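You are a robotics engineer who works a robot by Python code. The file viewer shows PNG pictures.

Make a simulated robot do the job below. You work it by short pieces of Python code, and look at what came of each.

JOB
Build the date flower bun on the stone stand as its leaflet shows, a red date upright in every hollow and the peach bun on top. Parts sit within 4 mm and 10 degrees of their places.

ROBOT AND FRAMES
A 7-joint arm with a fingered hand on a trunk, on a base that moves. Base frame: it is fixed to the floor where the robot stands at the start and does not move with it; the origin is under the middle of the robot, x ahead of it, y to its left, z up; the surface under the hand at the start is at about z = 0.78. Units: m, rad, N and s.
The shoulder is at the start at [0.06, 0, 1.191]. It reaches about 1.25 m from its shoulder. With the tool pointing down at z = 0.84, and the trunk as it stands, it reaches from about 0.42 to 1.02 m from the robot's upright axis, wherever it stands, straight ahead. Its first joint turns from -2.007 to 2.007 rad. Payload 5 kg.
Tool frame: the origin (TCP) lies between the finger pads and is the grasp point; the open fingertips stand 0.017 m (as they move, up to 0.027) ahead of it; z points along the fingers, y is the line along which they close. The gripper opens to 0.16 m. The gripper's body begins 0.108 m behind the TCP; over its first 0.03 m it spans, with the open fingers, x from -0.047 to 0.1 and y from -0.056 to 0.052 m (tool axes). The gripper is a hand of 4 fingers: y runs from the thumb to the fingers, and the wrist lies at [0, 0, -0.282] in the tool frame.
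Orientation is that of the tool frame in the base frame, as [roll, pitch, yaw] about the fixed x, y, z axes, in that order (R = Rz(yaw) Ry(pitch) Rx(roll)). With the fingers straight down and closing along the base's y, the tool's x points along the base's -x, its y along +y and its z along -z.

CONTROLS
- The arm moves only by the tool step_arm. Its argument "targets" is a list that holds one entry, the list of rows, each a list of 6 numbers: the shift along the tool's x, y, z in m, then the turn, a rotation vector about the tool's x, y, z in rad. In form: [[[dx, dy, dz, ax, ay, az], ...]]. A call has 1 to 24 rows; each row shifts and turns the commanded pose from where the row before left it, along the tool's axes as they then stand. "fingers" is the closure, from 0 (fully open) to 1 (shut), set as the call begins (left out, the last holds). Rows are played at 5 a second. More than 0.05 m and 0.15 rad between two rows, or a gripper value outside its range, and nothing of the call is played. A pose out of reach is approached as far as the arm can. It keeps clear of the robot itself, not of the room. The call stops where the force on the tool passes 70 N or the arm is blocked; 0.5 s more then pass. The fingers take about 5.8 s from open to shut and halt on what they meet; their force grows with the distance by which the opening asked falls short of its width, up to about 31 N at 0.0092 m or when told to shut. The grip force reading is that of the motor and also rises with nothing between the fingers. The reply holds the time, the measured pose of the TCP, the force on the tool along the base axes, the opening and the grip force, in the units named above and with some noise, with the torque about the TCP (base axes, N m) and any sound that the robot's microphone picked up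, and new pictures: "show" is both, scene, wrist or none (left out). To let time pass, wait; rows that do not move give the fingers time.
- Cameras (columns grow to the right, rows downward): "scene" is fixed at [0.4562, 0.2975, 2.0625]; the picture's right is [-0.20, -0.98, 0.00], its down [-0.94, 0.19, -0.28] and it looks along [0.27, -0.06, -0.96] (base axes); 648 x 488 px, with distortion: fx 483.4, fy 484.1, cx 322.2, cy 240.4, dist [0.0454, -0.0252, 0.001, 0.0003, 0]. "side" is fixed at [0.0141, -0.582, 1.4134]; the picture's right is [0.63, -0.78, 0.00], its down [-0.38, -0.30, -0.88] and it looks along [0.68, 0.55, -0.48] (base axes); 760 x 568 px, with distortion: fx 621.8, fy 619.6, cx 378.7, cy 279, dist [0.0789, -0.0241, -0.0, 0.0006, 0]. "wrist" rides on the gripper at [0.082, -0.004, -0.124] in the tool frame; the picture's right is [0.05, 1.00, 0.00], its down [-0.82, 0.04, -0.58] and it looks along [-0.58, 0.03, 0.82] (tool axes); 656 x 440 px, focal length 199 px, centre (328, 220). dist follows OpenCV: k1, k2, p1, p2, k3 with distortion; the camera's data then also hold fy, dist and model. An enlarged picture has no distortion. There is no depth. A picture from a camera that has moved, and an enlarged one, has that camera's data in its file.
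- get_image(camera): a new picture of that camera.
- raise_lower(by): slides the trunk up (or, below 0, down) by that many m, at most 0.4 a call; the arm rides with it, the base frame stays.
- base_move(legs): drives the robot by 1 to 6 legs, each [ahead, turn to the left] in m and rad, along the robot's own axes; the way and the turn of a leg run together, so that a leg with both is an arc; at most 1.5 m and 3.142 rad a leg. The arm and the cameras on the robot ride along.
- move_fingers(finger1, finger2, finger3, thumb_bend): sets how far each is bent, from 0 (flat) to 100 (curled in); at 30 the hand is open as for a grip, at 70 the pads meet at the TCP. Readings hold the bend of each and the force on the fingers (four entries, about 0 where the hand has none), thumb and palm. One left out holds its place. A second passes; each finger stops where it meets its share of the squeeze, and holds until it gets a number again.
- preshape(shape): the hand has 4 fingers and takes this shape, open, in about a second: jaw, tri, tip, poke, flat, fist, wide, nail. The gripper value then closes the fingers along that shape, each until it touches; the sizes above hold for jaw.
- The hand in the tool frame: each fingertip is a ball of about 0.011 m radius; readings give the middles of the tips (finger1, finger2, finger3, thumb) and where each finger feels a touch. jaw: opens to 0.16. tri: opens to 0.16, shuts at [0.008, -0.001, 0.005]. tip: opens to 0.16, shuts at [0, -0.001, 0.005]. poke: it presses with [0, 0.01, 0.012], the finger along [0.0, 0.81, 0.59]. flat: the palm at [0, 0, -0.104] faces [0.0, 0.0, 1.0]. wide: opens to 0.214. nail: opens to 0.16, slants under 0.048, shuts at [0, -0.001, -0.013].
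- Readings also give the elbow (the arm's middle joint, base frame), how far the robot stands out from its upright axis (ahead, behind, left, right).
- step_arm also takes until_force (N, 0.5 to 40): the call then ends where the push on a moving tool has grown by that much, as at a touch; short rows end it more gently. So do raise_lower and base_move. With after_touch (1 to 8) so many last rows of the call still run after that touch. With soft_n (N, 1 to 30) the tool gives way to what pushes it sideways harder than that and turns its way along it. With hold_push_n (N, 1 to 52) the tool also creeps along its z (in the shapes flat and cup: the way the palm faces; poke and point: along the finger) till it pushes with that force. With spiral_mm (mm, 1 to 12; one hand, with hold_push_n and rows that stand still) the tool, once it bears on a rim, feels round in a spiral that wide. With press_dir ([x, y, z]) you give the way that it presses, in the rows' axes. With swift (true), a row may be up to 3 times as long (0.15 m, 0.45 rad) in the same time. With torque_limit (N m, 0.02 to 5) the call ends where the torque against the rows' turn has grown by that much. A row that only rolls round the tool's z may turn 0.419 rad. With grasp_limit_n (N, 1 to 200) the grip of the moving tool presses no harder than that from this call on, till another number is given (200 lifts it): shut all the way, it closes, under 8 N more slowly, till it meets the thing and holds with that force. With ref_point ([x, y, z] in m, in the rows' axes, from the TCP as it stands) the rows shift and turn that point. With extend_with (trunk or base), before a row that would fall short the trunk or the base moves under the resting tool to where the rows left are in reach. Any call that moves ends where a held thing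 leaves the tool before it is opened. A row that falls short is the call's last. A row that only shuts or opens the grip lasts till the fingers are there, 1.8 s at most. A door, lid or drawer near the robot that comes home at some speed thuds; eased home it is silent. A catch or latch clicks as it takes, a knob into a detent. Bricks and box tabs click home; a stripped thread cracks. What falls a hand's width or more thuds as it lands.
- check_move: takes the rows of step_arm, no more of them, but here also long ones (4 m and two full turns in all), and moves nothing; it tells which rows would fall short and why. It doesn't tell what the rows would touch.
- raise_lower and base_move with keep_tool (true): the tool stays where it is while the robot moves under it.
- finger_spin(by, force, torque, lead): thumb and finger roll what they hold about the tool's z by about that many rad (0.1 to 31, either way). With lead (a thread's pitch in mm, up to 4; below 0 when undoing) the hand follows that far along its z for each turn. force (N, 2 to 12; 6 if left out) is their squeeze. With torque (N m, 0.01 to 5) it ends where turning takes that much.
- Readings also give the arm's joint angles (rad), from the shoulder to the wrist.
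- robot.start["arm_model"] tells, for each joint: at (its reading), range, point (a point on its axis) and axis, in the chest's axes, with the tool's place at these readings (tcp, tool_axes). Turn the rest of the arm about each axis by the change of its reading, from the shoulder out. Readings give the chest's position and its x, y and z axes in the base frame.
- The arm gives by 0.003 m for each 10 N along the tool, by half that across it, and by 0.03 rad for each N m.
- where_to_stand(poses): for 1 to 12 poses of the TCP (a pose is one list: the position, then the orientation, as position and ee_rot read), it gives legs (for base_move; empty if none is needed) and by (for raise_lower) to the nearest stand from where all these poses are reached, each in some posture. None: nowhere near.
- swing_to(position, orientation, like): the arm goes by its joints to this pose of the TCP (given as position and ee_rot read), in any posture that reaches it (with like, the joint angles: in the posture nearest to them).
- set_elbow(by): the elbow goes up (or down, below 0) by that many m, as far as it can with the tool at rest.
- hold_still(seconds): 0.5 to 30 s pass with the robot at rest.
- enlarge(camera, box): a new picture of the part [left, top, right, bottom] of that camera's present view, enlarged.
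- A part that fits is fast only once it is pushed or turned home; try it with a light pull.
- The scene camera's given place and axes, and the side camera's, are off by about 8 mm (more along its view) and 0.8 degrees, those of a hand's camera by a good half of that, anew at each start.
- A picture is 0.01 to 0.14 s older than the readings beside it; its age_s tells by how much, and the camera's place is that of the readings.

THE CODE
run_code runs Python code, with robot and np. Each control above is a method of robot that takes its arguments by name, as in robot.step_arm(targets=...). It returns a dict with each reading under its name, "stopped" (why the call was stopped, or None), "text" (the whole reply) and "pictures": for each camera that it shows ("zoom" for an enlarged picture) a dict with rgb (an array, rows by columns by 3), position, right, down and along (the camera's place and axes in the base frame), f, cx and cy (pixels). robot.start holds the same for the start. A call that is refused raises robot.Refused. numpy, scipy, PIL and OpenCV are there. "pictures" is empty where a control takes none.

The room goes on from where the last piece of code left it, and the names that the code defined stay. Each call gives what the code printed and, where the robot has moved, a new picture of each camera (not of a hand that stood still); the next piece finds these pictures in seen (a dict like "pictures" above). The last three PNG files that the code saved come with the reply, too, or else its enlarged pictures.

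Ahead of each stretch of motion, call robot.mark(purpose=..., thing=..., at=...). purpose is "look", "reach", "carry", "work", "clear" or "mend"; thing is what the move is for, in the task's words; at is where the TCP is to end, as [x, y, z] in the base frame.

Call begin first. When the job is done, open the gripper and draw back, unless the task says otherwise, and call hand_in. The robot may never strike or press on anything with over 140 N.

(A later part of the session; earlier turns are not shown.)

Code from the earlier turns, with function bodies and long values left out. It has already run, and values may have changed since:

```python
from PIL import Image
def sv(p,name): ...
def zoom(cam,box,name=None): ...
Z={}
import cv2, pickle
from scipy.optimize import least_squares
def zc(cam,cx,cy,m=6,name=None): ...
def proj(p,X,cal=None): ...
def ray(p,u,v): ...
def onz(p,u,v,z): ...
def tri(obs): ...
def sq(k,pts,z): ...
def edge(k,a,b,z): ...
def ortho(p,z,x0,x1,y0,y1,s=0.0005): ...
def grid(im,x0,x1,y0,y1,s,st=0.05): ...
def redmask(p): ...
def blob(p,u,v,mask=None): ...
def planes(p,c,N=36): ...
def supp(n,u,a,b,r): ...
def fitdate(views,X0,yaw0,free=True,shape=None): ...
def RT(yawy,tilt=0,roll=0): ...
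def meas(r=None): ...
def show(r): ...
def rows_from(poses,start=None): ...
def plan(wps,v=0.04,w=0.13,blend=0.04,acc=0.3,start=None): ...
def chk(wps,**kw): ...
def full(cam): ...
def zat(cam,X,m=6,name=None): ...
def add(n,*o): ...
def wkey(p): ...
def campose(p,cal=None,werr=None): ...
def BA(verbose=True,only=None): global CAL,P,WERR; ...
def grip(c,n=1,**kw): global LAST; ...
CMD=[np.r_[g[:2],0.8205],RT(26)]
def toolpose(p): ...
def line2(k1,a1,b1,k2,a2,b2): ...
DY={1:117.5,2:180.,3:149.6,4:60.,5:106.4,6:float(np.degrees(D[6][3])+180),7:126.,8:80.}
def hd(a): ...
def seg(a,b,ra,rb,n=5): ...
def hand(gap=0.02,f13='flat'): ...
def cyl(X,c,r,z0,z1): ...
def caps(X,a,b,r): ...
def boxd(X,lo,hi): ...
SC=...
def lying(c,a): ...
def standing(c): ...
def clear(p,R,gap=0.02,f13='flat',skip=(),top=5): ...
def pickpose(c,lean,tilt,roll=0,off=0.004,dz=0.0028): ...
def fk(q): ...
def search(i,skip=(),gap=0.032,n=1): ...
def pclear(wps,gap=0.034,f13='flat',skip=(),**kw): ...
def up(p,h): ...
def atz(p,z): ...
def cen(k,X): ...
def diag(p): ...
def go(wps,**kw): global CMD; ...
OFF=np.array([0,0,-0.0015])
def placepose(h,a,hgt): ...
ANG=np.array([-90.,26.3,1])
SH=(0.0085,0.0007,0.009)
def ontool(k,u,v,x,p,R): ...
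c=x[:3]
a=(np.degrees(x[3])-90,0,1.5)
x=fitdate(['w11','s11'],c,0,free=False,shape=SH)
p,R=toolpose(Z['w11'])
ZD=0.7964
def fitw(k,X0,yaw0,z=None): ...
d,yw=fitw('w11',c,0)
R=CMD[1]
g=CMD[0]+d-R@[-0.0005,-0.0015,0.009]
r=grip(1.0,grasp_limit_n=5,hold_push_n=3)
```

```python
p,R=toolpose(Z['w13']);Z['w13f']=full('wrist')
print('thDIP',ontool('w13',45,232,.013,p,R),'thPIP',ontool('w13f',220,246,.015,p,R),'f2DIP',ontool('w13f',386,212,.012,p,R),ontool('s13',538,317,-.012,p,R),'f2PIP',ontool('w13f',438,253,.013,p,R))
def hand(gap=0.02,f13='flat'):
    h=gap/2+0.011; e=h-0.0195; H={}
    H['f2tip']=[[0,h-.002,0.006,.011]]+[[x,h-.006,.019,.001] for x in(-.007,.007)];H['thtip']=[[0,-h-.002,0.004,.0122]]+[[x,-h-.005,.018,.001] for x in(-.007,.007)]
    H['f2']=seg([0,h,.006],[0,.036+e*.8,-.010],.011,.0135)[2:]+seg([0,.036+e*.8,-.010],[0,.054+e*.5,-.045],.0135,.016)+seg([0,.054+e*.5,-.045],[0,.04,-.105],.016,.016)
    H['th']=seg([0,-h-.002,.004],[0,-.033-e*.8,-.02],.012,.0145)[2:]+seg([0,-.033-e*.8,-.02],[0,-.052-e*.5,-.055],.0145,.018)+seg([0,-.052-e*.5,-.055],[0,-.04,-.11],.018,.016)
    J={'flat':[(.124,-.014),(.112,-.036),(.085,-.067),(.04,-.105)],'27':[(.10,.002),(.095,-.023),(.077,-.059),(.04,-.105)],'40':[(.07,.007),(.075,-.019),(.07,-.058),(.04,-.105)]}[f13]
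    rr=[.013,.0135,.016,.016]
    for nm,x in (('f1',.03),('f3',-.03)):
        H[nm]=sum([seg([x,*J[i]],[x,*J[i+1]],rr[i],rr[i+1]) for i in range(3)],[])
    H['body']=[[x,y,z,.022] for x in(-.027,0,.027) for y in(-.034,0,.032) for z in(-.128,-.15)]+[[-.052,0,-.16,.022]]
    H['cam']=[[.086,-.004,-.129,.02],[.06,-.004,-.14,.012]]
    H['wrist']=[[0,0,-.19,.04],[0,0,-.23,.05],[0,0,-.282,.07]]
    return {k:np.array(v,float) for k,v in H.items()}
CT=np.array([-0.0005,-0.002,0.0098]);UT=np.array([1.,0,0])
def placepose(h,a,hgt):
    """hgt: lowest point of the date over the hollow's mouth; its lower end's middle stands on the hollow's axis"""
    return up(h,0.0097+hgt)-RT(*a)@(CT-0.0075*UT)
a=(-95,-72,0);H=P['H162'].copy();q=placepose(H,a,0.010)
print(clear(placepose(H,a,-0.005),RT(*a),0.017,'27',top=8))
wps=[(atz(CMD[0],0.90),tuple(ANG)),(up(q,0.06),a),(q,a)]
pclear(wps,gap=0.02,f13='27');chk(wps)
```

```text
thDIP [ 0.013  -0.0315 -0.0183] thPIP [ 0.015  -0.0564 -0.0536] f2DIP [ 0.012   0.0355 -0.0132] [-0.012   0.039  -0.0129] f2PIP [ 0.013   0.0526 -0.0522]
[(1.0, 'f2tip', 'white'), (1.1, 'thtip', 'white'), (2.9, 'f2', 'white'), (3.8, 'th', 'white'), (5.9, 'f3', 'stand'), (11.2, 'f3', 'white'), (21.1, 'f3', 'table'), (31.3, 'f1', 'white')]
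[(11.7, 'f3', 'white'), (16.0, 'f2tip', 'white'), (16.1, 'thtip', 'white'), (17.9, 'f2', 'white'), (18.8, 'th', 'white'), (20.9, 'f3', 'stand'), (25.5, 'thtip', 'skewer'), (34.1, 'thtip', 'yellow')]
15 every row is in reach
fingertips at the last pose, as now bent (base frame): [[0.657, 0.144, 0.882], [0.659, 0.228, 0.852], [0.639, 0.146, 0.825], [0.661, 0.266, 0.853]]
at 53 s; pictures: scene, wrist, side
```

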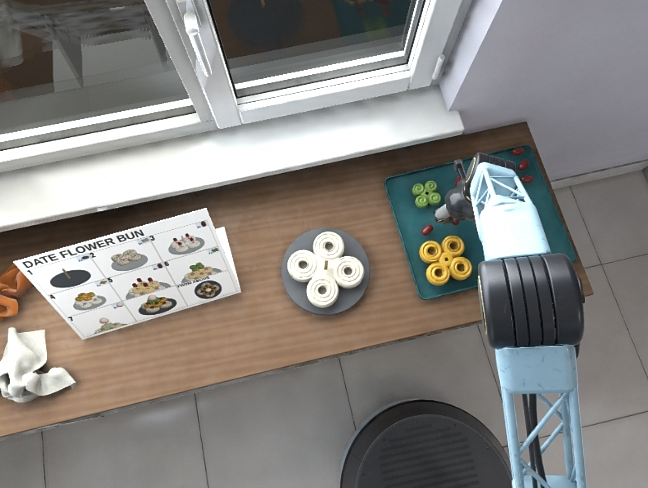

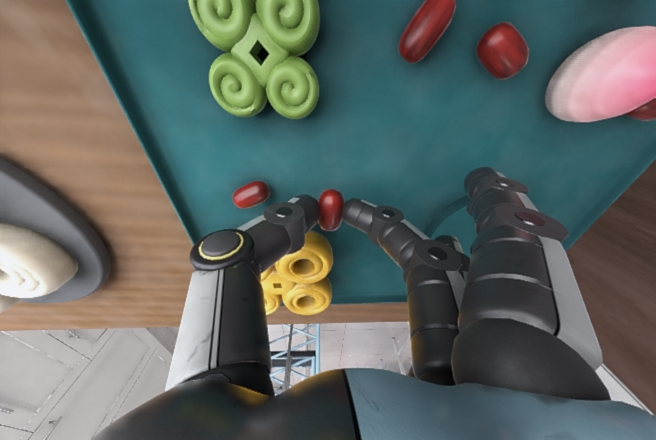

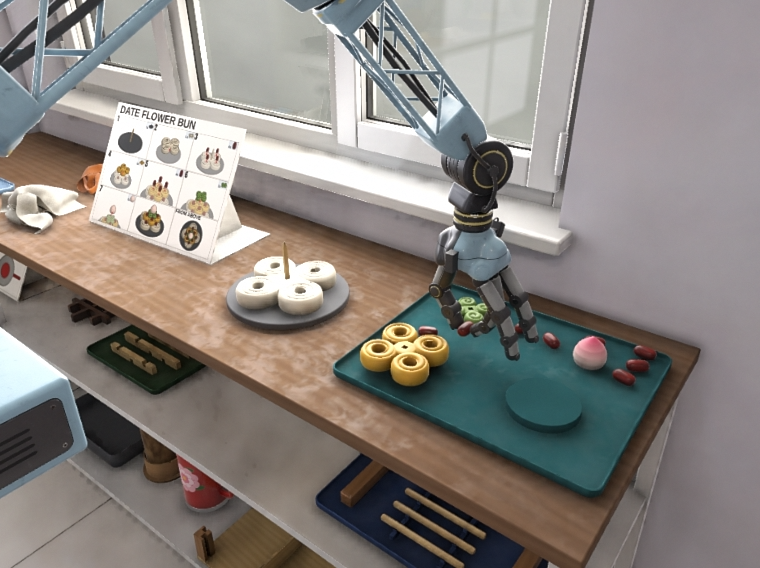

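```python
a=(-100,-72,0);q=placepose(H,a,0.015)
wps=[(atz(CMD[0],0.90),tuple(ANG)),(up(q,0.06),a),(q,a)]
go(wps,blend=0.05,v=0.035,w=0.11,still=1)
def look3(tag,X):
    Z['w'+tag]=zc('wrist',332,222,5,'a.png');Z['s'+tag]=zat('side',X,7,'b.png');Z['c'+tag]=zat('scene',X,7,'c.png')
    print('tcp-cmd',toolpose(Z['w'+tag])[0]-CMD[0])
look3('14',up(H,0.02));print(proj(Z['w14'],H))
```

```text
rows 18
t 57.5 stop None pos [0.6549 0.2441 0.8613] err mm [-0.5 -2.5 -1.8] rot err deg [-0.17 -0.11  0.25]
  F [-0.1, -0.4, -0.6] T [0.01, -0.01, -0.01] gap 0.0166 grip 4.9 ff [0.1, 3.6, 0.1, 0.0, 3.8, 0.0] bend [22.0, 67.0, 23.0, 66.0]
  tips [[0.0306, 0.1015, 0.0013], [-0.0001, 0.0164, 0.0064], [-0.0303, 0.1003, 0.0018], [-0.0001, -0.0217, 0.004]] q [-0.394, 1.079, 0.328, 2.227, 0.764, -1.557, 1.45]
   {'touch': [None, [-0.0001, 0.0093, 0.0078], None, [-0.0004, -0.0095, 0.0068]], "joints allow a turn about the tool's z of": [2.618, -6.109]}
tcp-cmd [-0.     -0.0015 -0.0021]
[298.0919 264.7581]
at 57 s; pictures: scene, wrist, side, a.png, b.png, c.png
```

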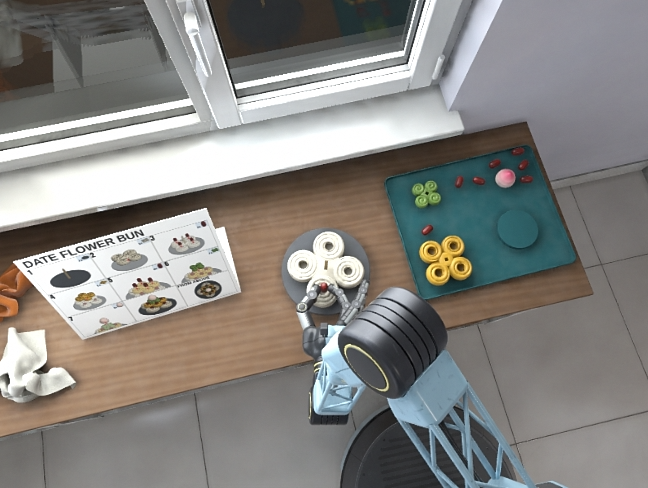

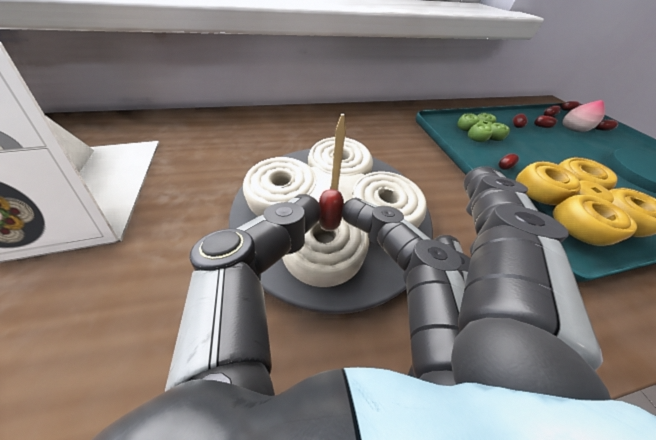

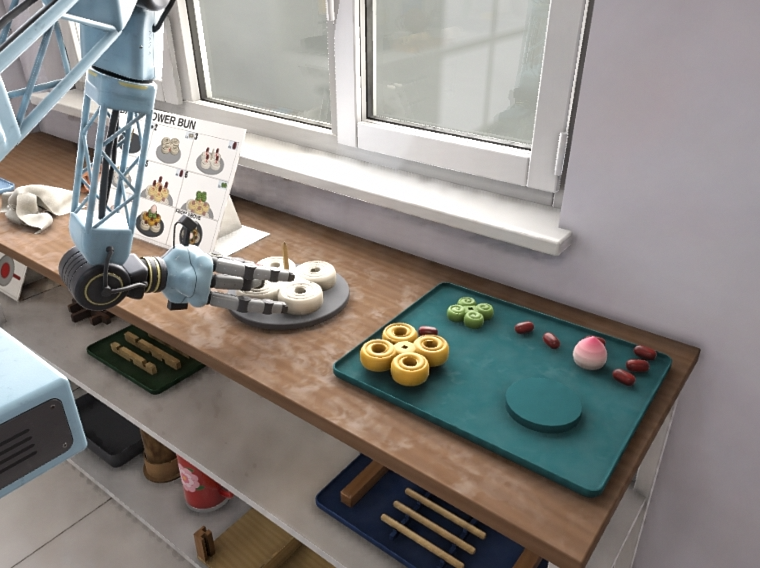

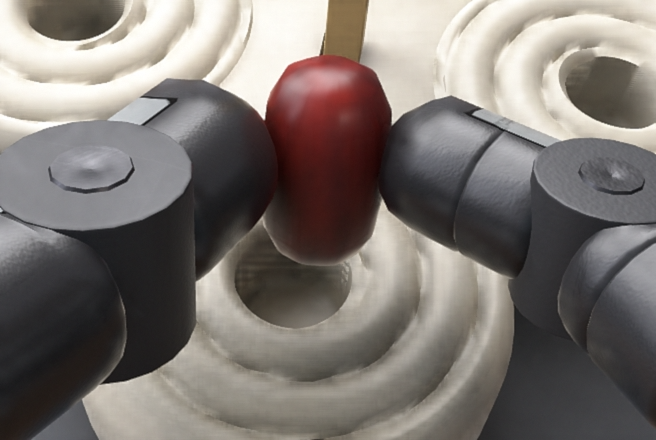

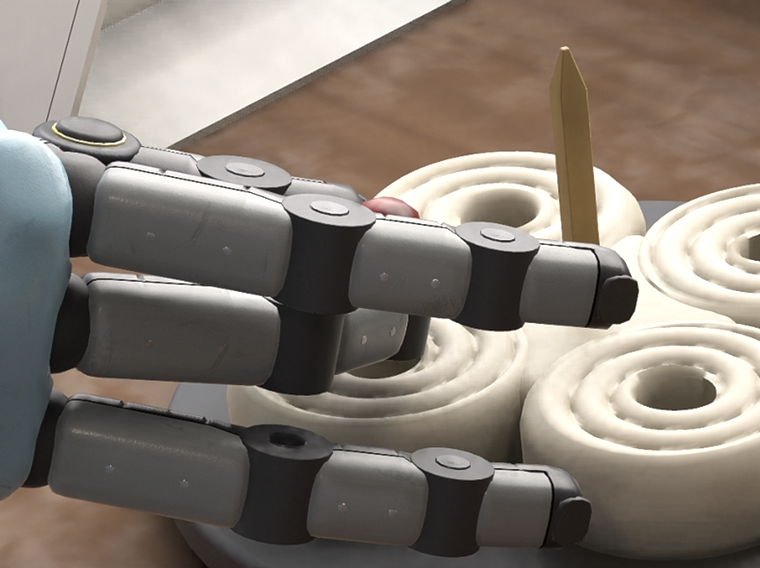

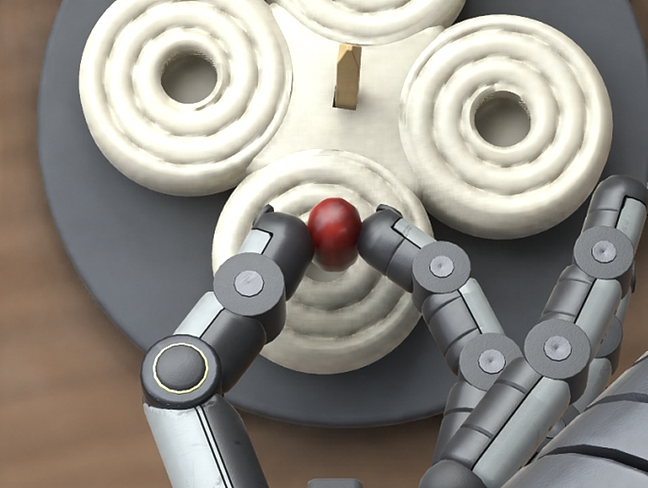

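```python
Z['w14b']=zc('wrist',336,160,3.5,'a.png');Z['w14c']=zc('wrist',545,155,3.5,'b.png')
for k in('w14b','w14c'): print({n:np.round(proj(Z[k],P[n])).tolist() for n in['tip','H72','H-18','H-108','yh','gh','d1','d3','ptip']})
def fitheld(keys,X0,u0,prior=0.003):
    PL=[]
    for k in keys:
        p=Z[k];m=redmask(p);a_=np.asarray(p['rgb']).astype(float);m&=a_[...,0]>1.25*a_[...,1]
        c=blob(p,*proj(p,X0),mask=m)
        if c is None: print('no blob',k);continue
        PL.append(planes(p,c))
    PL=np.vstack(PL);e1=np.cross(u0,[0.3,1,0.2]);e1/=np.linalg.norm(e1);e2=np.cross(u0,e1)
    U=lambda x:(u0+x[3]*e1+x[4]*e2)/np.sqrt(1+x[3]**2+x[4]**2)
    def res(x): return np.r_[(PL[:,:3]@x[:3]+supp(PL[:,:3],U(x),*SH)+x[5]-PL[:,3])*1000,(x[:3]-X0)/prior*.5,x[3:5]*2,x[5]*3000]
    s=least_squares(res,np.r_[X0,0,0,0],x_scale=[.001]*3+[.05]*2+[.001],loss='soft_l1',f_scale=.3)
    u=U(s.x);print('centre',s.x[:3],'moved',(s.x[:3]-X0)*1000,'axis',u,'tilt %.1f'%np.degrees(np.arccos(abs(u[2]))),'grow %.2f rms %.2f'%(s.x[5]*1000,s.fun.std()))
    return s.x[:3],u
p,R=toolpose(Z['w14']);c,u=fitheld(['w14','c14'],p+R@CT,R@UT);print('in tool',R.T@(c-p),R.T@u,'low end - hollow',c-0.0075*u-H)
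print('hollow by wrist',onz(Z['w14'],293,277,H[2]),H)
```

```text
{'tip': [355.0, 58.0], 'H72': [141.0, 280.0], 'H-18': [352.0, 197.0], 'H-108': [518.0, 341.0], 'yh': [1243.0, 323.0], 'gh': [856.0, 88.0], 'd1': [939.0, 223.0], 'd3': [977.0, 82.0], 'ptip': [1265.0, 10.0]}
{'tip': [-375.0, 75.0], 'H72': [-589.0, 298.0], 'H-18': [-378.0, 215.0], 'H-108': [-211.0, 358.0], 'yh': [514.0, 341.0], 'gh': [126.0, 106.0], 'd1': [209.0, 240.0], 'd3': [247.0, 100.0], 'ptip': [535.0, 28.0]}
centre [0.6645 0.2444 0.8546] moved [-0.3234 -1.1991 -2.8644] axis [ 0.115  -0.0447  0.9924] tilt 7.1 grow 0.84 rms 0.64
in tool [-0.0033 -0.0008  0.0106] [ 0.9815  0.0282 -0.1893] low end - hollow [ 0.0011 -0.0027  0.0194]
hollow by wrist [0.66   0.2488 0.8277] [0.6625 0.2474 0.8277]
at 57 s; pictures: a.png, b.png
```

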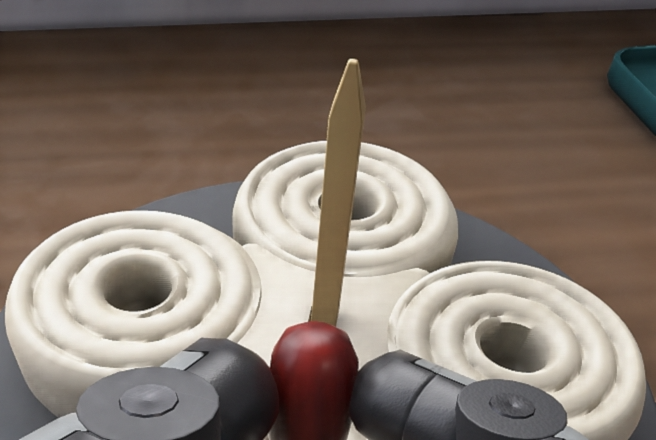

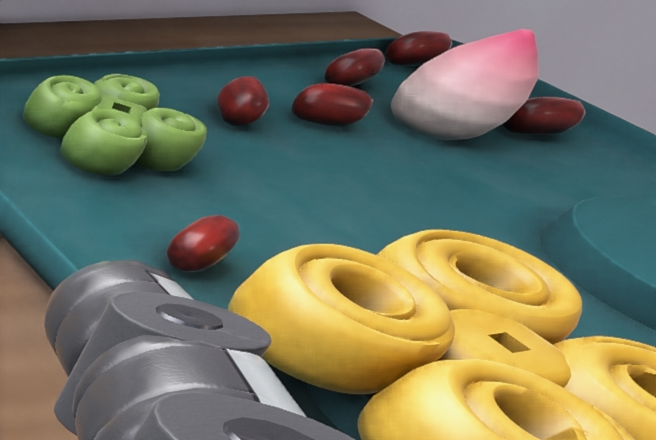

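```python
add('tip',('w14b',353,60.5));add('H72',('w14b',138,283));add('H-108',('w14b',514,345));add('H162',('w14',293,277))
add('yh',('w14c',508.5,342.5));add('gh',('w14c',122,107.5));add('d1',('w14c',203,243));add('d3',('w14c',243,100.5));add('d4',('w14c',332,104))
BA(only=['tip','yh','gh','d1','d3','d4','d5','d6','d7','d8','ptip','H72','H-18','H-108','H162'])
H=P['H162'].copy()
c=tri([('w14',328,160),('c14',335,235)]);print('centre',c,'in tool',R.T@(c-p),proj(Z['w14'],c),proj(Z['c14'],c))
print('low end - hollow',c-0.0075*R@UT-H)
def overlay(k,c,u,name):
    p=Z[k];im=np.asarray(p['rgb']).astype(np.uint8).copy()
    n=np.random.default_rng(0).normal(size=(3000,3));n/=np.linalg.norm(n,axis=1)[:,None]
    X=c+np.sign(n@u)[:,None]*u*0.0078+0.0097*n
    cv2.polylines(im,[cv2.convexHull(np.round(proj(p,X)-.5).astype(np.int32))],True,(0,255,0),1);Image.fromarray(im).save(name)
overlay('w14',c,R@UT,'a.png');overlay('c14',c,R@UT,'b.png')
```

```text
cost 57.978698030894435 dof 147
scene [  2.3   3.9 -11.5  -5.3   2.   -7.8  -0.7] sd [3.1 3.  4.4 2.4 2.5 1.4 2.9]
side [ 0.8  4.3 -4.   0.4 -7.4 -2.5 -1.3] sd [1.9 2.4 3.4 2.1 1.7 1.  2.8]
wrist [-4.7 -1.4 -1.6 -2.3  8.7  9.8  1. ] sd [0.4 0.4 0.8 1.2 1.2 1.6 2.1]
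werr [0.5646 0.2651 0.977 ] [ 0.2 -0.  -0.1 -0.5  0.9  0.7]
werr [ 0.5825 -0.1649  1.1445] [-0.   0.2 -0.2 -0.4 -0.  -0.6]
werr [ 0.6726 -0.258   0.9476] [ 0.   0.1  0.  -0.1  0.   0. ]
werr [ 0.6732 -0.2568  0.9991] [-0.2 -0.6  0.2  1.9 -0.7 -0.6]
werr [ 0.6737 -0.2596  0.9474] [ 0.  -0.1  0.1  0.5 -0.2  0.1]
werr [0.6794 0.1869 1.0849] [ 0.4  0.1  0.5 -1.5  2.1 -0.3]
werr [0.6827 0.2974 1.0683] [-0.2 -0.4  0.   0.5 -0.3 -0. ]
werr [ 0.9282 -0.1391  0.8937] [-0.2  0.6 -0.6 -0.4 -0.9  1.4]
yh [ 0.6809 -0.0897  0.8243] sd [0.4 0.4 0.6] [(0.3, -0.5), (-0.2, -0.4), (-0.2, -0.0), (-0.1, 0.2)]
gh [ 0.8785 -0.0929  0.8046] sd [0.4 0.4 0.6] [(0.1, 0.3), (0.7, -0.6), (-0.6, -0.0), (0.3, -1.5), (0.2, -1.0), (0.0, -0.1)]
tip [0.7194 0.228  0.9042] sd [0.5 0.5 0.6] [(-0.2, 0.7), (0.9, -0.8), (0.3, -0.7), (0.3, 1.0), (-0.4, 0.4)]
d1 [ 0.7764 -0.0692  0.7959] sd [0.4 0.4 0.7] [(-1.2, 0.1), (-0.2, 0.3), (0.0, 2.6), (-0.5, -0.4), (0.8, -0.6)]
d3 [ 0.8969 -0.194   0.7956] sd [0.5 0.4 0.7] [(-0.2, 0.4), (-0.8, -0.5), (-0.1, -0.6), (0.5, 0.3), (-0.2, 0.4)]
d4 [ 0.8893 -0.2492  0.7957] sd [0.5 0.5 0.7] [(-0.5, -0.5), (0.3, 0.1), (-0.2, 1.4), (0.3, 0.0), (0.8, 1.0), (-0.1, 0.3)]
ptip [ 0.8795 -0.3195  0.8397] sd [0.9 0.7 0.9] [(-0.8, -0.2), (3.6, 1.0), (0.5, -0.5), (2.6, -0.0)]
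d8 [ 0.8677 -0.381   0.7954] sd [0.7 0.6 0.7] [(-0.3, -0.6), (0.5, -1.1), (-0.2, -0.7)]
d7 [ 0.9115 -0.3865  0.7953] sd [0.7 0.6 0.7] [(-0.4, -0.2), (-0.2, -0.4), (0.1, -0.1), (0.1, 0.2)]
d6 [ 0.9552 -0.3833  0.7954] sd [0.7 0.6 0.7] [(-0.1, 0.1), (-0.0, -0.6), (0.1, -0.1), (-0.2, -0.0), (-0.2, -0.4)]
d5 [ 0.9317 -0.3078  0.7953] sd [0.7 0.7 0.8] [(-0.4, 0.3), (-0.4, -0.1)]
H-18 [0.7757 0.2086 0.8272] sd [0.8 0.8 0.8] [(-1.2, -0.2), (0.6, -0.8)]
H72 [0.7385 0.2848 0.8275] sd [0.8 0.7 0.8] [(-0.8, 2.0), (0.2, -1.7), (-0.5, 0.6)]
H162 [0.6618 0.2482 0.8272] sd [0.7 0.7 0.8] [(-1.9, 0.7), (0.3, -0.1), (0.4, -3.5)]
H-108 [0.6992 0.1724 0.8272] sd [0.6 0.6 0.7] [(-0.5, 0.2), (-0.3, -0.2), (0.7, -0.4)]
centre [0.6625 0.2441 0.8581] in tool [-0.0005 -0.0001  0.0077] [326.3675 159.8136] [335.7081 235.0504]
low end - hollow [-0.0015 -0.0037  0.0238]
at 57 s; pictures: a.png, b.png
```

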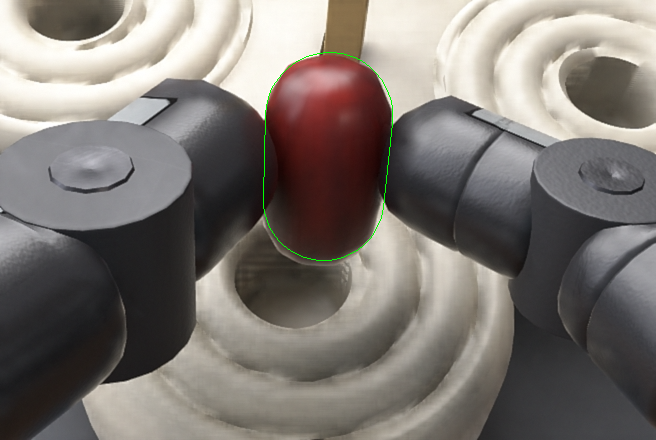

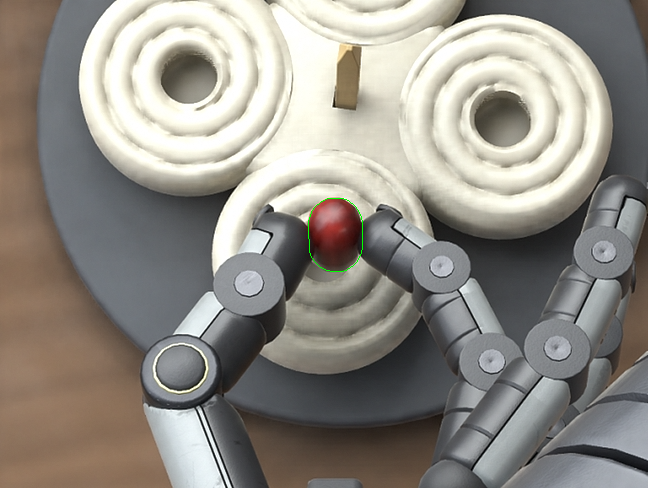

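```python
g=CMD[0]+[0.001,0.0037,-0.021]
robot.mark(purpose='carry',thing='first red date',at=g.tolist())
go([(up(g,0.013),a),(g,a)],v=0.005,blend=0.004,acc=0.7,until_force=2.5)
look3('15',up(H,0.01));print(proj(Z['w15'],H))
```

```text
time_s: 59.1
position: [0.6565, 0.2498, 0.8405]
ee_rot: [3.137, -1.26, -0.166]
wrist_force: [0.5, -1.1, 3.4]
wrist_torque: [-0.02, -0.03, -0.04]
finger_gap: 0.0155
grip_force: 5.1
shape: tip
bend: [23.0, 66.0, 23.0, 66.0]
finger forces: [0.0, 4.1, 0.1, 0.0, 5.0, 0.0]
fingertips: [[0.0297, 0.0997, 0.0022], [0.0002, 0.0179, 0.0067], [-0.0303, 0.1003, 0.0018], [-0.0003, -0.0196, 0.0024]]
touch: [-, [0.0006, 0.0094, 0.0086], -, [-0.0033, -0.0139, 0.009]]
joint angles: [-0.405, 1.124, 0.323, 2.194, 0.759, -1.569, 1.459]
elbow: [0.4834, 0.1972, 1.3689]
joints allow a turn about the tool's z of: [2.618, -5.934]
trunk travel left (down, up): [-0.546, 0.444]
robot x, y, heading: [0.0004, -0.0018, -0.003]
stands out: [0.683, 0.31, 0.35, 0.35]
chest position: [-0.0005, -0.0004, 1.1915]
chest axes: [[1.0, 0.0, 0.0], [0.0, 1.0, -0.0002], [0.0, 0.0002, 1.0]]
stopped in row 5: the force on the tool changed by as much as was asked; the commanded pose now lies on the row's line, as far along as the tool got
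tcp-cmd [-0.0024 -0.0012 -0.0009]
[322.3361 200.0143]
at 59 s; pictures: scene, wrist, side, a.png, b.png, c.png
```

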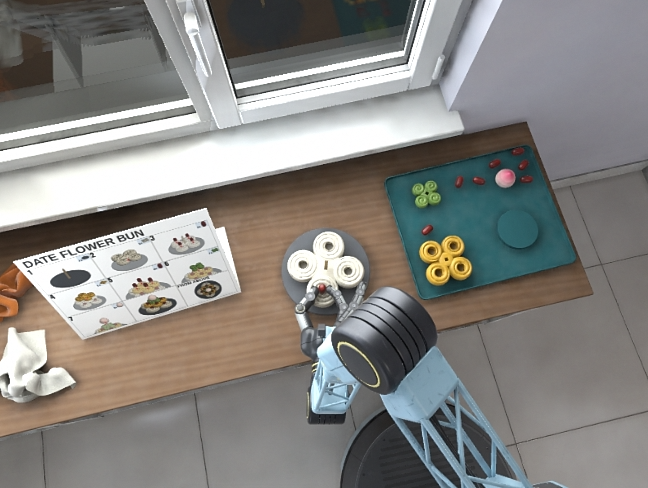

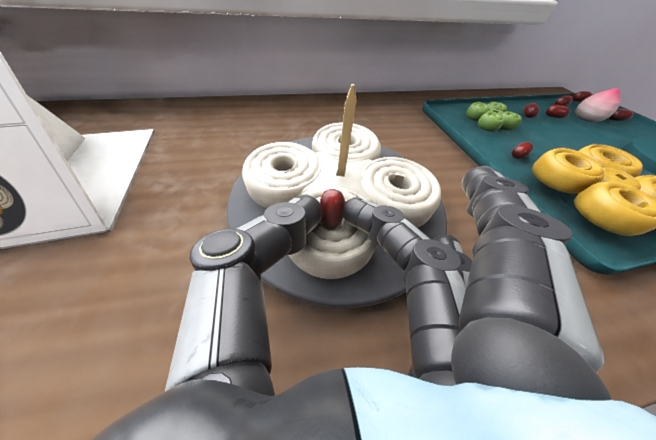

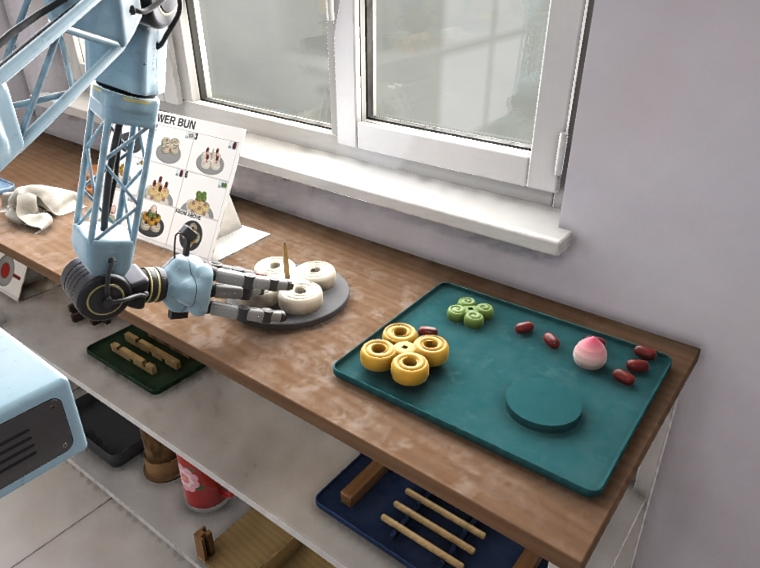

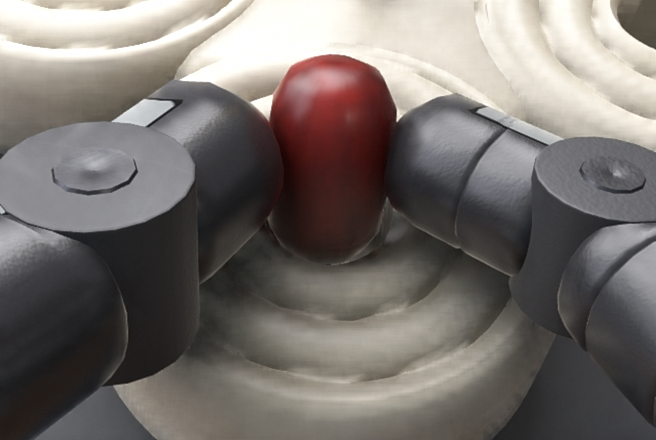

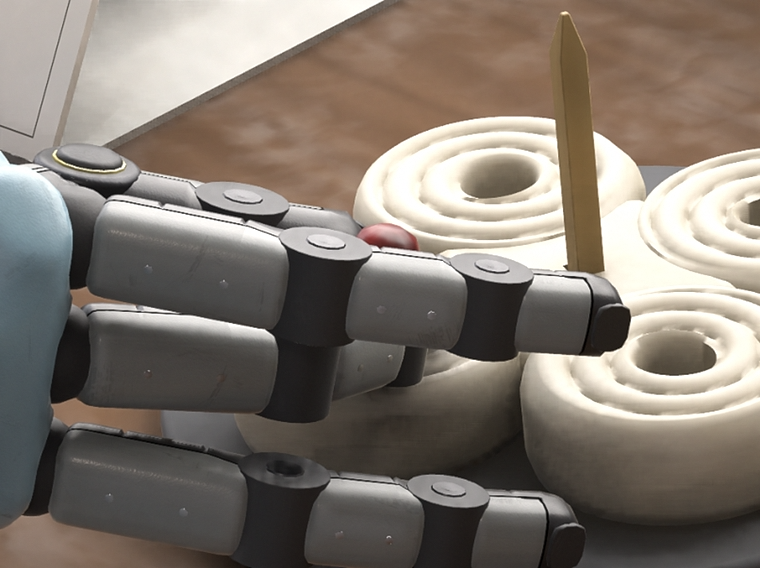

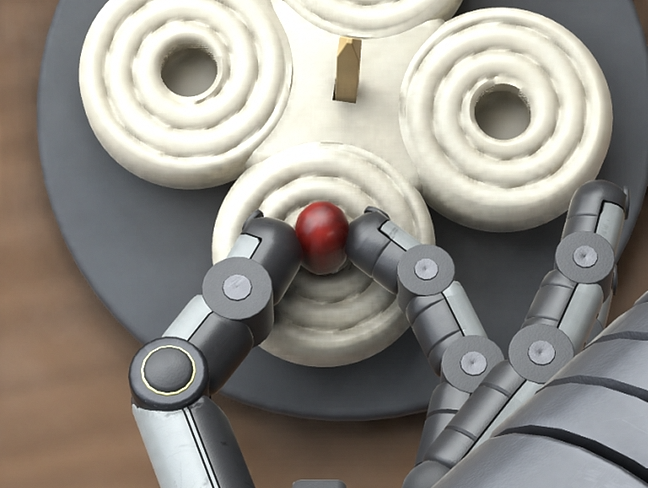

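```python
robot.mark(purpose='clear',thing='first red date',at=up(CMD[0],0.001).tolist())
go([(up(CMD[0],0.001),a)],fingers=0.81,still=4)
look3('16',up(H,0.01))
c=tri([('w16',*blob(Z['w16'],*proj(Z['w16'],up(H,.008))).mean(0)),('c16',*blob(Z['c16'],*proj(Z['c16'],up(H,.008))).mean(0))]);print(c-H)
```

```text
rows 5
t 60.6 stop None pos [0.655  0.2495 0.8421] err mm [-1.4 -0.8 -0.9] rot err deg [-0.15 -0.05  0.42]
  F [-0.5, -0.9, -0.4] T [-0.01, -0.02, -0.03] gap 0.0324 grip 0.0 ff [0.1, 0.1, 0.0, 0.1, 0.1, 0.0] bend [3.0, 62.0, 4.0, 62.0]
  tips [[0.0297, 0.1231, -0.0129], [-0.0003, 0.0267, 0.0061], [-0.0301, 0.1221, -0.0125], [0.0008, -0.0284, 0.0035]] q [-0.405, 1.121, 0.323, 2.196, 0.759, -1.567, 1.456]
   {'mean force': [-0.1, -0.08, 0.22], "joints allow a turn about the tool's z of": [2.618, -5.934]}
tcp-cmd [-0.0016  0.0003 -0.0026]
[ 0.0009  0.0002 -0.0005]
at 61 s; pictures: scene, wrist, side, a.png, b.png, c.png
```

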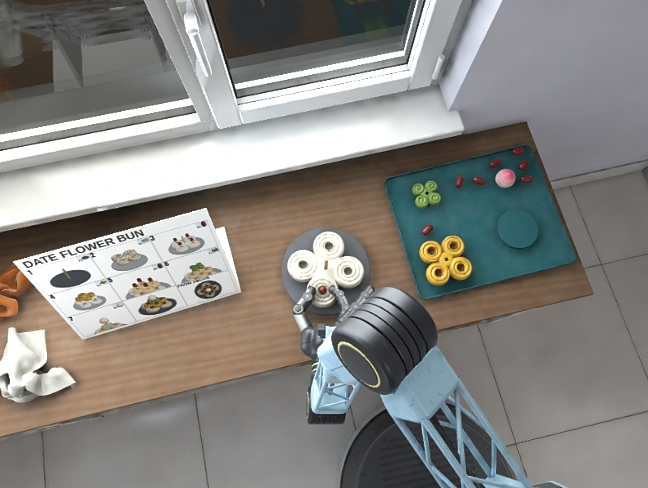

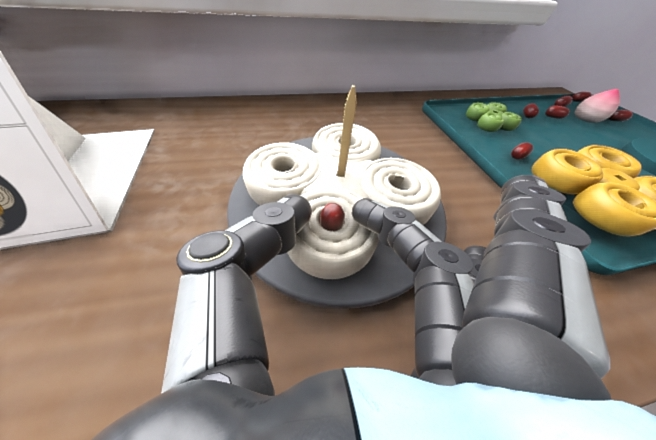

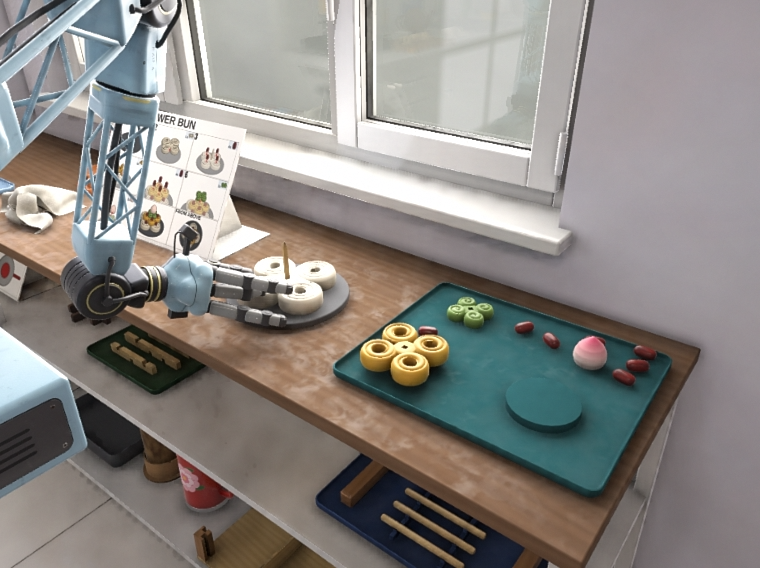

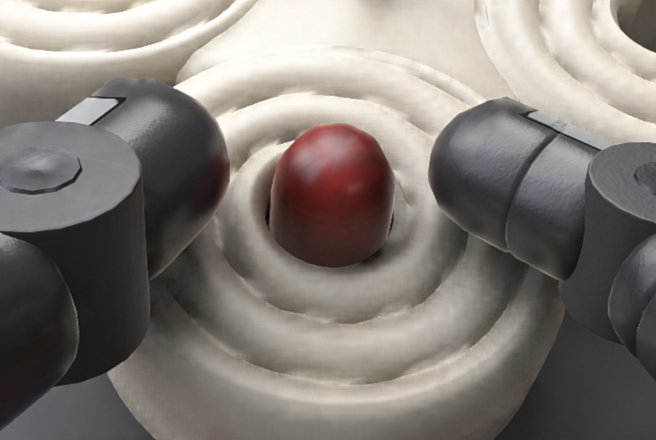

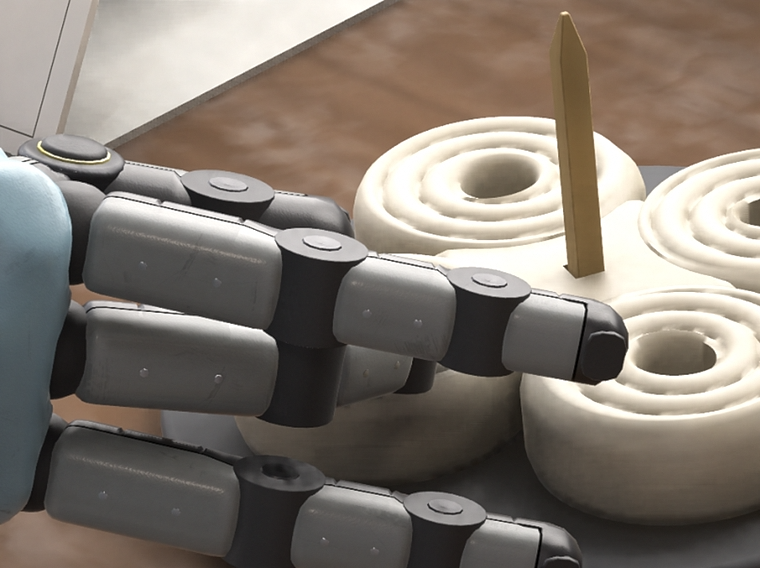

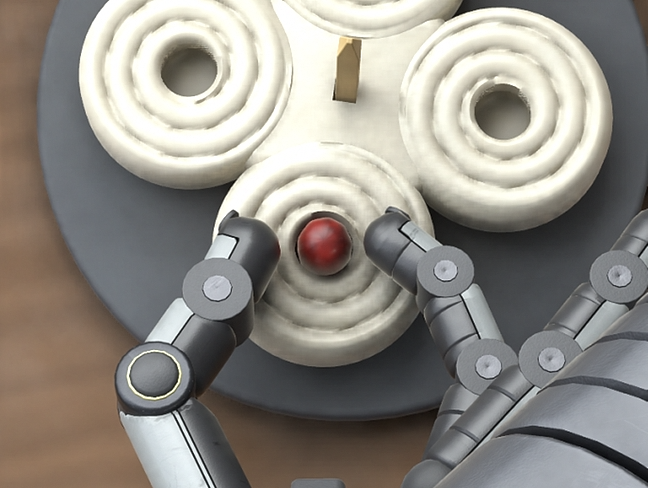

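```python
ZD=0.7956;ZT=0.7860;SK=P['tip'].copy();WC=np.mean([P[n] for n in['H72','H-18','H-108','H162']],0)
SC['white']=lambda X:np.min([cyl(X,P[n],.038,.7,.8235)-.004 for n in['H72','H-18','H-108','H162']]+[cyl(X,WC,.04,.7,.826)],0)
for i in(1,3,4,5,6,7,8): SC['d%d'%i]=lying(P['d%d'%i].copy(),DY[i])
SC['u162']=standing(up(P['H162'],-0.003))
CT=np.array([-0.0005,-0.0008,0.0085])
def pick0(c,yaw,roll=0,tilt=0):
    a=(yaw,tilt,roll);R=RT(*a);p=c-R@[-0.0005,-0.001,0.009]
    S=np.vstack([hand(.03)[k] for k in('f2tip','thtip')]);low=((S[:,:3]@R.T)[:,2]-S[:,3]).min()
    p[2]=ZT-low;return p,a
def tryp(i,rolls=(0,),tilts=(0,)):
    for yaw in(DY[i]-90,DY[i]-270):
      for roll in rolls:
       for tilt in tilts:
        p,a=pick0(P['d%d'%i],yaw,roll,tilt)
        f=lambda g,s:[x for x in clear(p,RT(*a),g,s,skip=['d%d'%i,'tray','table'],top=3)]
        print(i,np.round(a),'open',f(.03,'flat'),'shut',f(.017,'27'))
for i in(1,3,4,7): tryp(i)
def tryh(n,tilts=(55,62,70),f13=('27','flat')):
    for lean in range(-270,-10,15):
        s=''
        for tilt in tilts:
            a=(lean+90,-tilt,0);p=placepose(P[n],a,-0.005)
            for ff in f13:
                c=[x for x in clear(p,RT(*a),.03,ff,top=8) if not(x[2] in('white','yel2') and x[1] in('f2tip','thtip','f2','th'))][0]
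                s+='%6.1f %-5s %-6s|'%c
        print(n,'lean %4d'%lean,s)
for n in['H72','H-18','H-108']: tryh(n)
```

```text
12.1, 'f2tip', 'd4')]
4 [-30.   0.   0.] open [(13.6, 'f2', 'd5'), (15.1, 'f3', 'rimB'), (19.8, 'f1', 'wall')] shut [(-2.2, 'f3', 'rimB'), (8.2, 'f3', 'd5'), (13.2, 'f1', 'rimB')]
4 [-210.    0.    0.] open [(18.2, 'th', 'd5'), (19.4, 'thtip', 'd5'), (25.1, 'th', 'peach')] shut [(22.4, 'th', 'd5'), (24.8, 'thtip', 'd5'), (24.9, 'th', 'peach')]
7 [36.  0.  0.] open [(0.8, 'f2', 'd6'), (3.9, 'f3', 'wall'), (4.1, 'f2tip', 'd6')] shut [(-1.5, 'f1', 'rimB'), (3.1, 'f2', 'd6'), (8.6, 'thtip', 'd8')]
7 [-144.    0.    0.] open [(1.3, 'thtip', 'd6'), (3.8, 'th', 'd6'), (6.4, 'f2', 'd8')] shut [(-0.2, 'f3', 'rimR'), (6.0, 'thtip', 'd6'), (6.5, 'th', 'd6')]
H72 lean -270    1.3 body  leaf  |   1.3 body  leaf  |  -8.8 body  leaf  |  -8.8 body  leaf  | -23.7 wrist leaf  | -23.7 wrist leaf  |
H72 lean -255  -17.4 f3    white |   7.4 f3    white | -19.0 f3    white |   4.8 body  leaf  | -21.2 f3    white |  -4.3 body  leaf  |
H72 lean -240  -22.6 f3    white |  -7.4 f3    white | -24.6 f3    white |  -8.6 f3    white | -26.7 f3    white |  -9.3 f3    white |
H72 lean -225  -22.6 f3    white |  -9.4 f3    white | -24.6 f3    white | -12.3 f3    white | -26.7 f3    white | -15.7 f3    white |
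H72 lean -210  -16.5 f3    white |  -2.2 f3    white | -19.0 f3    white |  -6.5 f3    white | -20.7 f3    white | -12.2 f3    white |
H72 lean -195  -22.6 f3    white | -13.4 f3    white | -24.6 f3    white | -17.1 f3    white | -26.7 f3    white | -21.2 f3    white |
H72 lean -180  -22.6 f3    white | -13.4 f3    white | -24.6 f3    white | -17.1 f3    white | -26.7 f3    white | -21.2 f3    white |
H72 lean -165  -16.6 f3    white | -16.1 f2    skewer| -18.3 f3    white | -15.5 f2    skewer| -20.4 f3    white | -17.7 f3    white |
H72 lean -150  -22.6 f3    white |  -6.9 f3    white | -24.6 f3    white |  -8.0 f3    white | -26.7 f3    white | -10.2 f3    white |
H72 lean -135  -22.6 f3    white |  -9.3 f3    white | -24.6 f3    white | -12.2 f3    white | -26.7 f3    white | -15.5 f3    white |
H72 lean -120  -17.1 f3    white |  -2.4 f3    white | -19.0 f3    white |  -6.6 f3    white | -20.7 f3    white | -12.2 f3    white |
H72 lean -105   -4.5 f3    white |   6.4 f3    white |  -9.6 f3    white |  -0.4 f3    white | -15.3 f3    white |  -8.5 f3    white |
H72 lean  -90    6.6 f3    white |   8.6 th    skewer|  -0.2 f3    white |   6.9 f3    white |  -8.5 f3    white |  -2.8 f3    white |
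H72 lean  -75   -3.0 th    skewer|  -3.0 th    skewer|  -4.3 th    skewer|  -4.3 th    skewer|  -5.4 th    skewer|  -5.4 th    skewer|
H72 lean  -60  -16.9 th    skewer| -16.9 th    skewer| -18.3 th    skewer| -18.3 th    skewer| -20.0 th    skewer| -20.0 th    skewer|
H72 lean  -45  -11.1 th    skewer| -11.1 th    skewer|  -8.4 th    skewer|  -8.4 th    skewer| -17.7 wrist sill  | -17.7 wrist sill  |
H72 lean  -30    1.8 th    skewer|   1.8 th    skewer| -20.1 wrist sill  | -20.1 wrist sill  | -58.5 wrist sill  | -58.5 wrist sill  |
H72 lean  -15   -1.3 wrist wall  |  -1.3 wrist wall  | -26.3 wrist sill  | -26.3 wrist sill  | -62.9 wrist sill  | -62.9 wrist sill  |
H-18 lean -270  -23.2 wrist leaf  | -23.2 wrist leaf  | -37.9 wrist leaf  | -37.9 wrist leaf  | -56.1 wrist leaf  | -56.1 wrist leaf  |
H-18 lean -255  -17.5 f3    white | -15.6 f2    skewer| -19.1 f3    white | -15.1 f2    skewer| -21.2 f3    white | -20.6 f3    u162  |
H-18 lean -240  -22.9 f3    white |  -7.3 f3    white | -25.0 f3    white |  -8.3 f3    white | -27.1 f3    white | -15.7 f3    u162  |
H-18 lean -225  -22.9 f3    white |  -9.2 f3    white | -25.0 f3    white | -12.1 f3    white | -27.1 f3    white | -15.6 f3    white |
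H-18 lean -210  -16.1 f3    white |  -2.2 f3    white | -19.4 f3    white |  -6.4 f3    white | -21.0 f3    white | -12.6 f3    white |
H-18 lean -195   -4.2 f3    white |   6.6 f3    white |  -9.7 f3    white |  -0.4 f3    white | -14.7 f3    white |  -8.5 f3    white |
H-18 lean -180    6.8 f3    white |   8.6 th    skewer|  -0.0 f3    white |   7.0 f3    white |  -8.5 f3    white |  -3.1 f3    white |
H-18 lean -165   -2.9 th    skewer|  -2.9 th    skewer|  -4.6 th    skewer|  -4.6 th    skewer|  -5.8 th    skewer|  -5.8 th    skewer|
H-18 lean -150  -16.8 th    skewer| -16.8 th    skewer| -18.8 th    skewer| -18.8 th    skewer| -19.5 th    skewer| -19.5 th    skewer|
H-18 lean -135  -10.9 th    skewer| -10.9 th    skewer|  -8.1 th    skewer|  -8.1 th    skewer|  -7.0 th    skewer|  -7.0 th    skewer|
H-18 lean -120    1.9 th    skewer|   1.9 th    skewer|   3.8 th    skewer|   3.8 th    skewer|   5.1 th    skewer|   5.1 th    skewer|
H-18 lean -105   11.6 th    skewer|  11.6 th    skewer|  12.7 th    skewer|  12.7 th    skewer|  13.7 th    skewer|  13.7 th    skewer|
H-18 lean  -90   17.3 thtip skewer|  17.3 thtip skewer|  17.9 thtip skewer|  17.9 thtip skewer|  18.6 thtip skewer|  18.6 thtip skewer|
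H-18 lean  -75   19.6 thtip skewer|  19.6 thtip skewer|  20.2 thtip skewer|  20.2 thtip skewer|  21.2 thtip skewer|  21.2 thtip skewer|
H-18 lean  -60   23.9 thtip skewer|  23.9 thtip skewer|  20.3 wrist sill  |  20.3 wrist sill  |   0.8 wrist sill  |   0.8 wrist sill  |
H-18 lean  -45   13.6 wrist sill  |  13.6 wrist sill  | -18.9 wrist sill  | -18.9 wrist sill  | -53.9 wrist sill  | -53.9 wrist sill  |
H-18 lean  -30  -12.0 wrist wall  | -12.0 wrist wall  | -28.6 wrist wall  | -28.6 wrist wall  | -63.2 wrist sill  | -63.2 wrist sill  |
H-18 lean  -15  -36.6 wrist wall  | -36.6 wrist wall  | -55.1 wrist wall  | -55.1 wrist wall  | -71.9 wrist wall  | -71.9 wrist wall  |
H-108 lean -270    6.1 f3    white |   8.1 th    skewer|  -0.7 f3    white |   6.5 f3    white |  -8.9 f3    white |  -3.2 f3    white |
H-108 lean -255   -3.8 th    skewer|  -3.8 th    skewer|  -5.3 th    skewer|  -5.3 th    skewer|  -6.7 th    skewer|  -6.7 th    skewer|
H-108 lean -240  -16.8 th    skewer| -16.8 th    skewer| -19.8 th    skewer| -19.8 th    skewer| -18.8 th    skewer| -18.8 th    skewer|
H-108 lean -225  -10.2 th    skewer| -10.2 th    skewer|  -7.8 th    skewer|  -7.8 th    skewer|  -6.5 th    skewer|  -6.5 th    skewer|
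H-108 lean -210    2.4 th    skewer|   2.4 th    skewer|   4.1 th    skewer|   4.1 th    skewer|   5.1 th    u162  |   5.1 th    u162  |
H-108 lean -195   11.8 th    skewer|  11.8 th    skewer|  10.1 th    u162  |  10.1 th    u162  |   2.7 th    u162  |   2.7 th    u162  |
H-108 lean -180   17.1 thtip skewer|  17.1 thtip skewer|  15.2 th    u162  |  15.2 th    u162  |  11.3 th    u162  |  11.3 th    u162  |
H-108 lean -165   19.3 thtip skewer|  19.3 thtip skewer|  20.0 thtip skewer|  20.0 thtip skewer|  21.0 thtip skewer|  21.0 thtip skewer|
H-108 lean -150   23.9 thtip skewer|  23.9 thtip skewer|  23.5 f3    table |  24.9 thtip skewer|  21.4 f3    table |  26.2 thtip skewer|
H-108 lean -135   20.6 f3    stand |  30.7 f2tip stand |  18.5 f3    stand |  31.0 f3    table |  16.3 f3    stand |  26.9 f3    table |
H-108 lean -120   14.0 f3    stand |  30.7 f2tip stand |  11.7 f3    stand |  31.0 f3    table |   9.2 f3    stand |  26.9 f3    table |
H-108 lean -105    9.8 f3    stand |  30.6 f3    stand |   7.6 f3    stand |  27.5 f3    stand |   5.4 f3    stand |  18.8 body  yellow|
H-108 lean  -90    4.4 f3    white |  22.5 f3    stand |   2.7 f3    white |  19.0 f3    stand |   0.5 f3    white |  11.7 body  yellow|
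H-108 lean  -75  -17.5 f3    white |   7.4 f3    white | -19.1 f3    white |   6.6 f3    white | -21.2 f3    white |   5.4 f3    white |
H-108 lean  -60  -22.9 f3    white |  -7.3 f3    white | -25.0 f3    white |  -8.3 f3    white | -27.1 f3    white |  -9.0 f3    white |
H-108 lean  -45  -22.9 f3    white |  -9.2 f3    white | -25.0 f3    white | -12.0 f3    white | -27.1 f3    white | -15.6 f3    white |
H-108 lean  -30  -16.1 f3    white |  -2.2 f3    white | -19.4 f3    white |  -6.4 f3    white | -21.2 wrist sill  | -21.2 wrist sill  |
H-108 lean  -15  -22.9 f3    white | -13.7 f3    white | -25.0 f3    white | -17.5 f3    white | -47.5 wrist sill  | -47.5 wrist sill  |
at 61 s; pictures: none, as the robot has not moved
```

```python
ORD={}
def reach(i,yaw,name,roll=0,lift=0.075,fingers=0.815,hov=0.021,dry=False,mid=0.90,f13='flat',tilt=0):
    p,a=pick0(P['d%d'%i],yaw,roll,tilt)
    wps=[(up(CMD[0],lift),tuple(ANG)),(atz(p,mid),a),(up(p,hov)-OFF,a)]
    pclear(wps,gap=.03,skip=['white','yel2'],blend=0.04,f13=f13);chk(wps)
    if dry: return
    robot.mark(purpose='reach',thing=name,at=p.tolist())
    r=go(wps,blend=0.04,fingers=fingers,still=1)
    Z['wp']=zc('wrist',332,205,3.2,'a.png');Z['sp']=zat('side',up(CMD[0],-0.012),6,'b.png')
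    return fitw('wp',P['d%d'%i],DY[i])
d,yw=reach(4,-30,'second red date')
Z['sw']=zat('side',atz(SK,.84),6,'c.png')
```

```text
[(9.0, 'f2tip', 'u162'), (13.3, 'thtip', 'u162'), (14.4, 'f2tip', 'd4'), (16.4, 'thtip', 'skewer'), (17.6, 'f2', 'u162'), (17.6, 'thtip', 'd4'), (19.8, 'f1', 'wall'), (20.6, 'th', 'u162')]
20 every row is in reach
fingertips at the last pose, as now bent (base frame): [[1.012, -0.285, 0.842], [0.913, -0.263, 0.823], [0.982, -0.337, 0.841], [0.867, -0.236, 0.825]]
rows 21
t 65.3 stop None pos [ 0.8918 -0.2494  0.8284] err mm [ 1.4 -0.1 -0.1] rot err deg [-0.17 -0.07  0.22]
  F [0.4, -0.4, -0.6] T [-0.03, 0.01, 0.04] gap 0.0299 grip 0.1 ff [0.1, 0.1, 0.0, 0.1, 0.1, 0.0] bend [3.0, 63.0, 2.0, 62.0]
  tips [[0.0298, 0.1219, -0.0124], [0.0005, 0.0251, 0.0059], [-0.0305, 0.1251, -0.0153], [0.0008, -0.0284, 0.0035]] q [0.599, 1.255, 0.665, 1.065, -0.747, 1.044, 0.595]
   {"joints allow a turn about the tool's z of": [3.142, -3.665]}
wp [ 0.8889 -0.2498  0.7956] yaw 60.0 grow -0.02 rms 0.10
  from tcp [-0.0012  0.0013 -0.0322] tool [ 0.0005 -0.0017  0.0322] tcp-cmd [-0.0004 -0.0018 -0.0007]
at 65 s; pictures: scene, wrist, side, a.png, b.png, c.png
```

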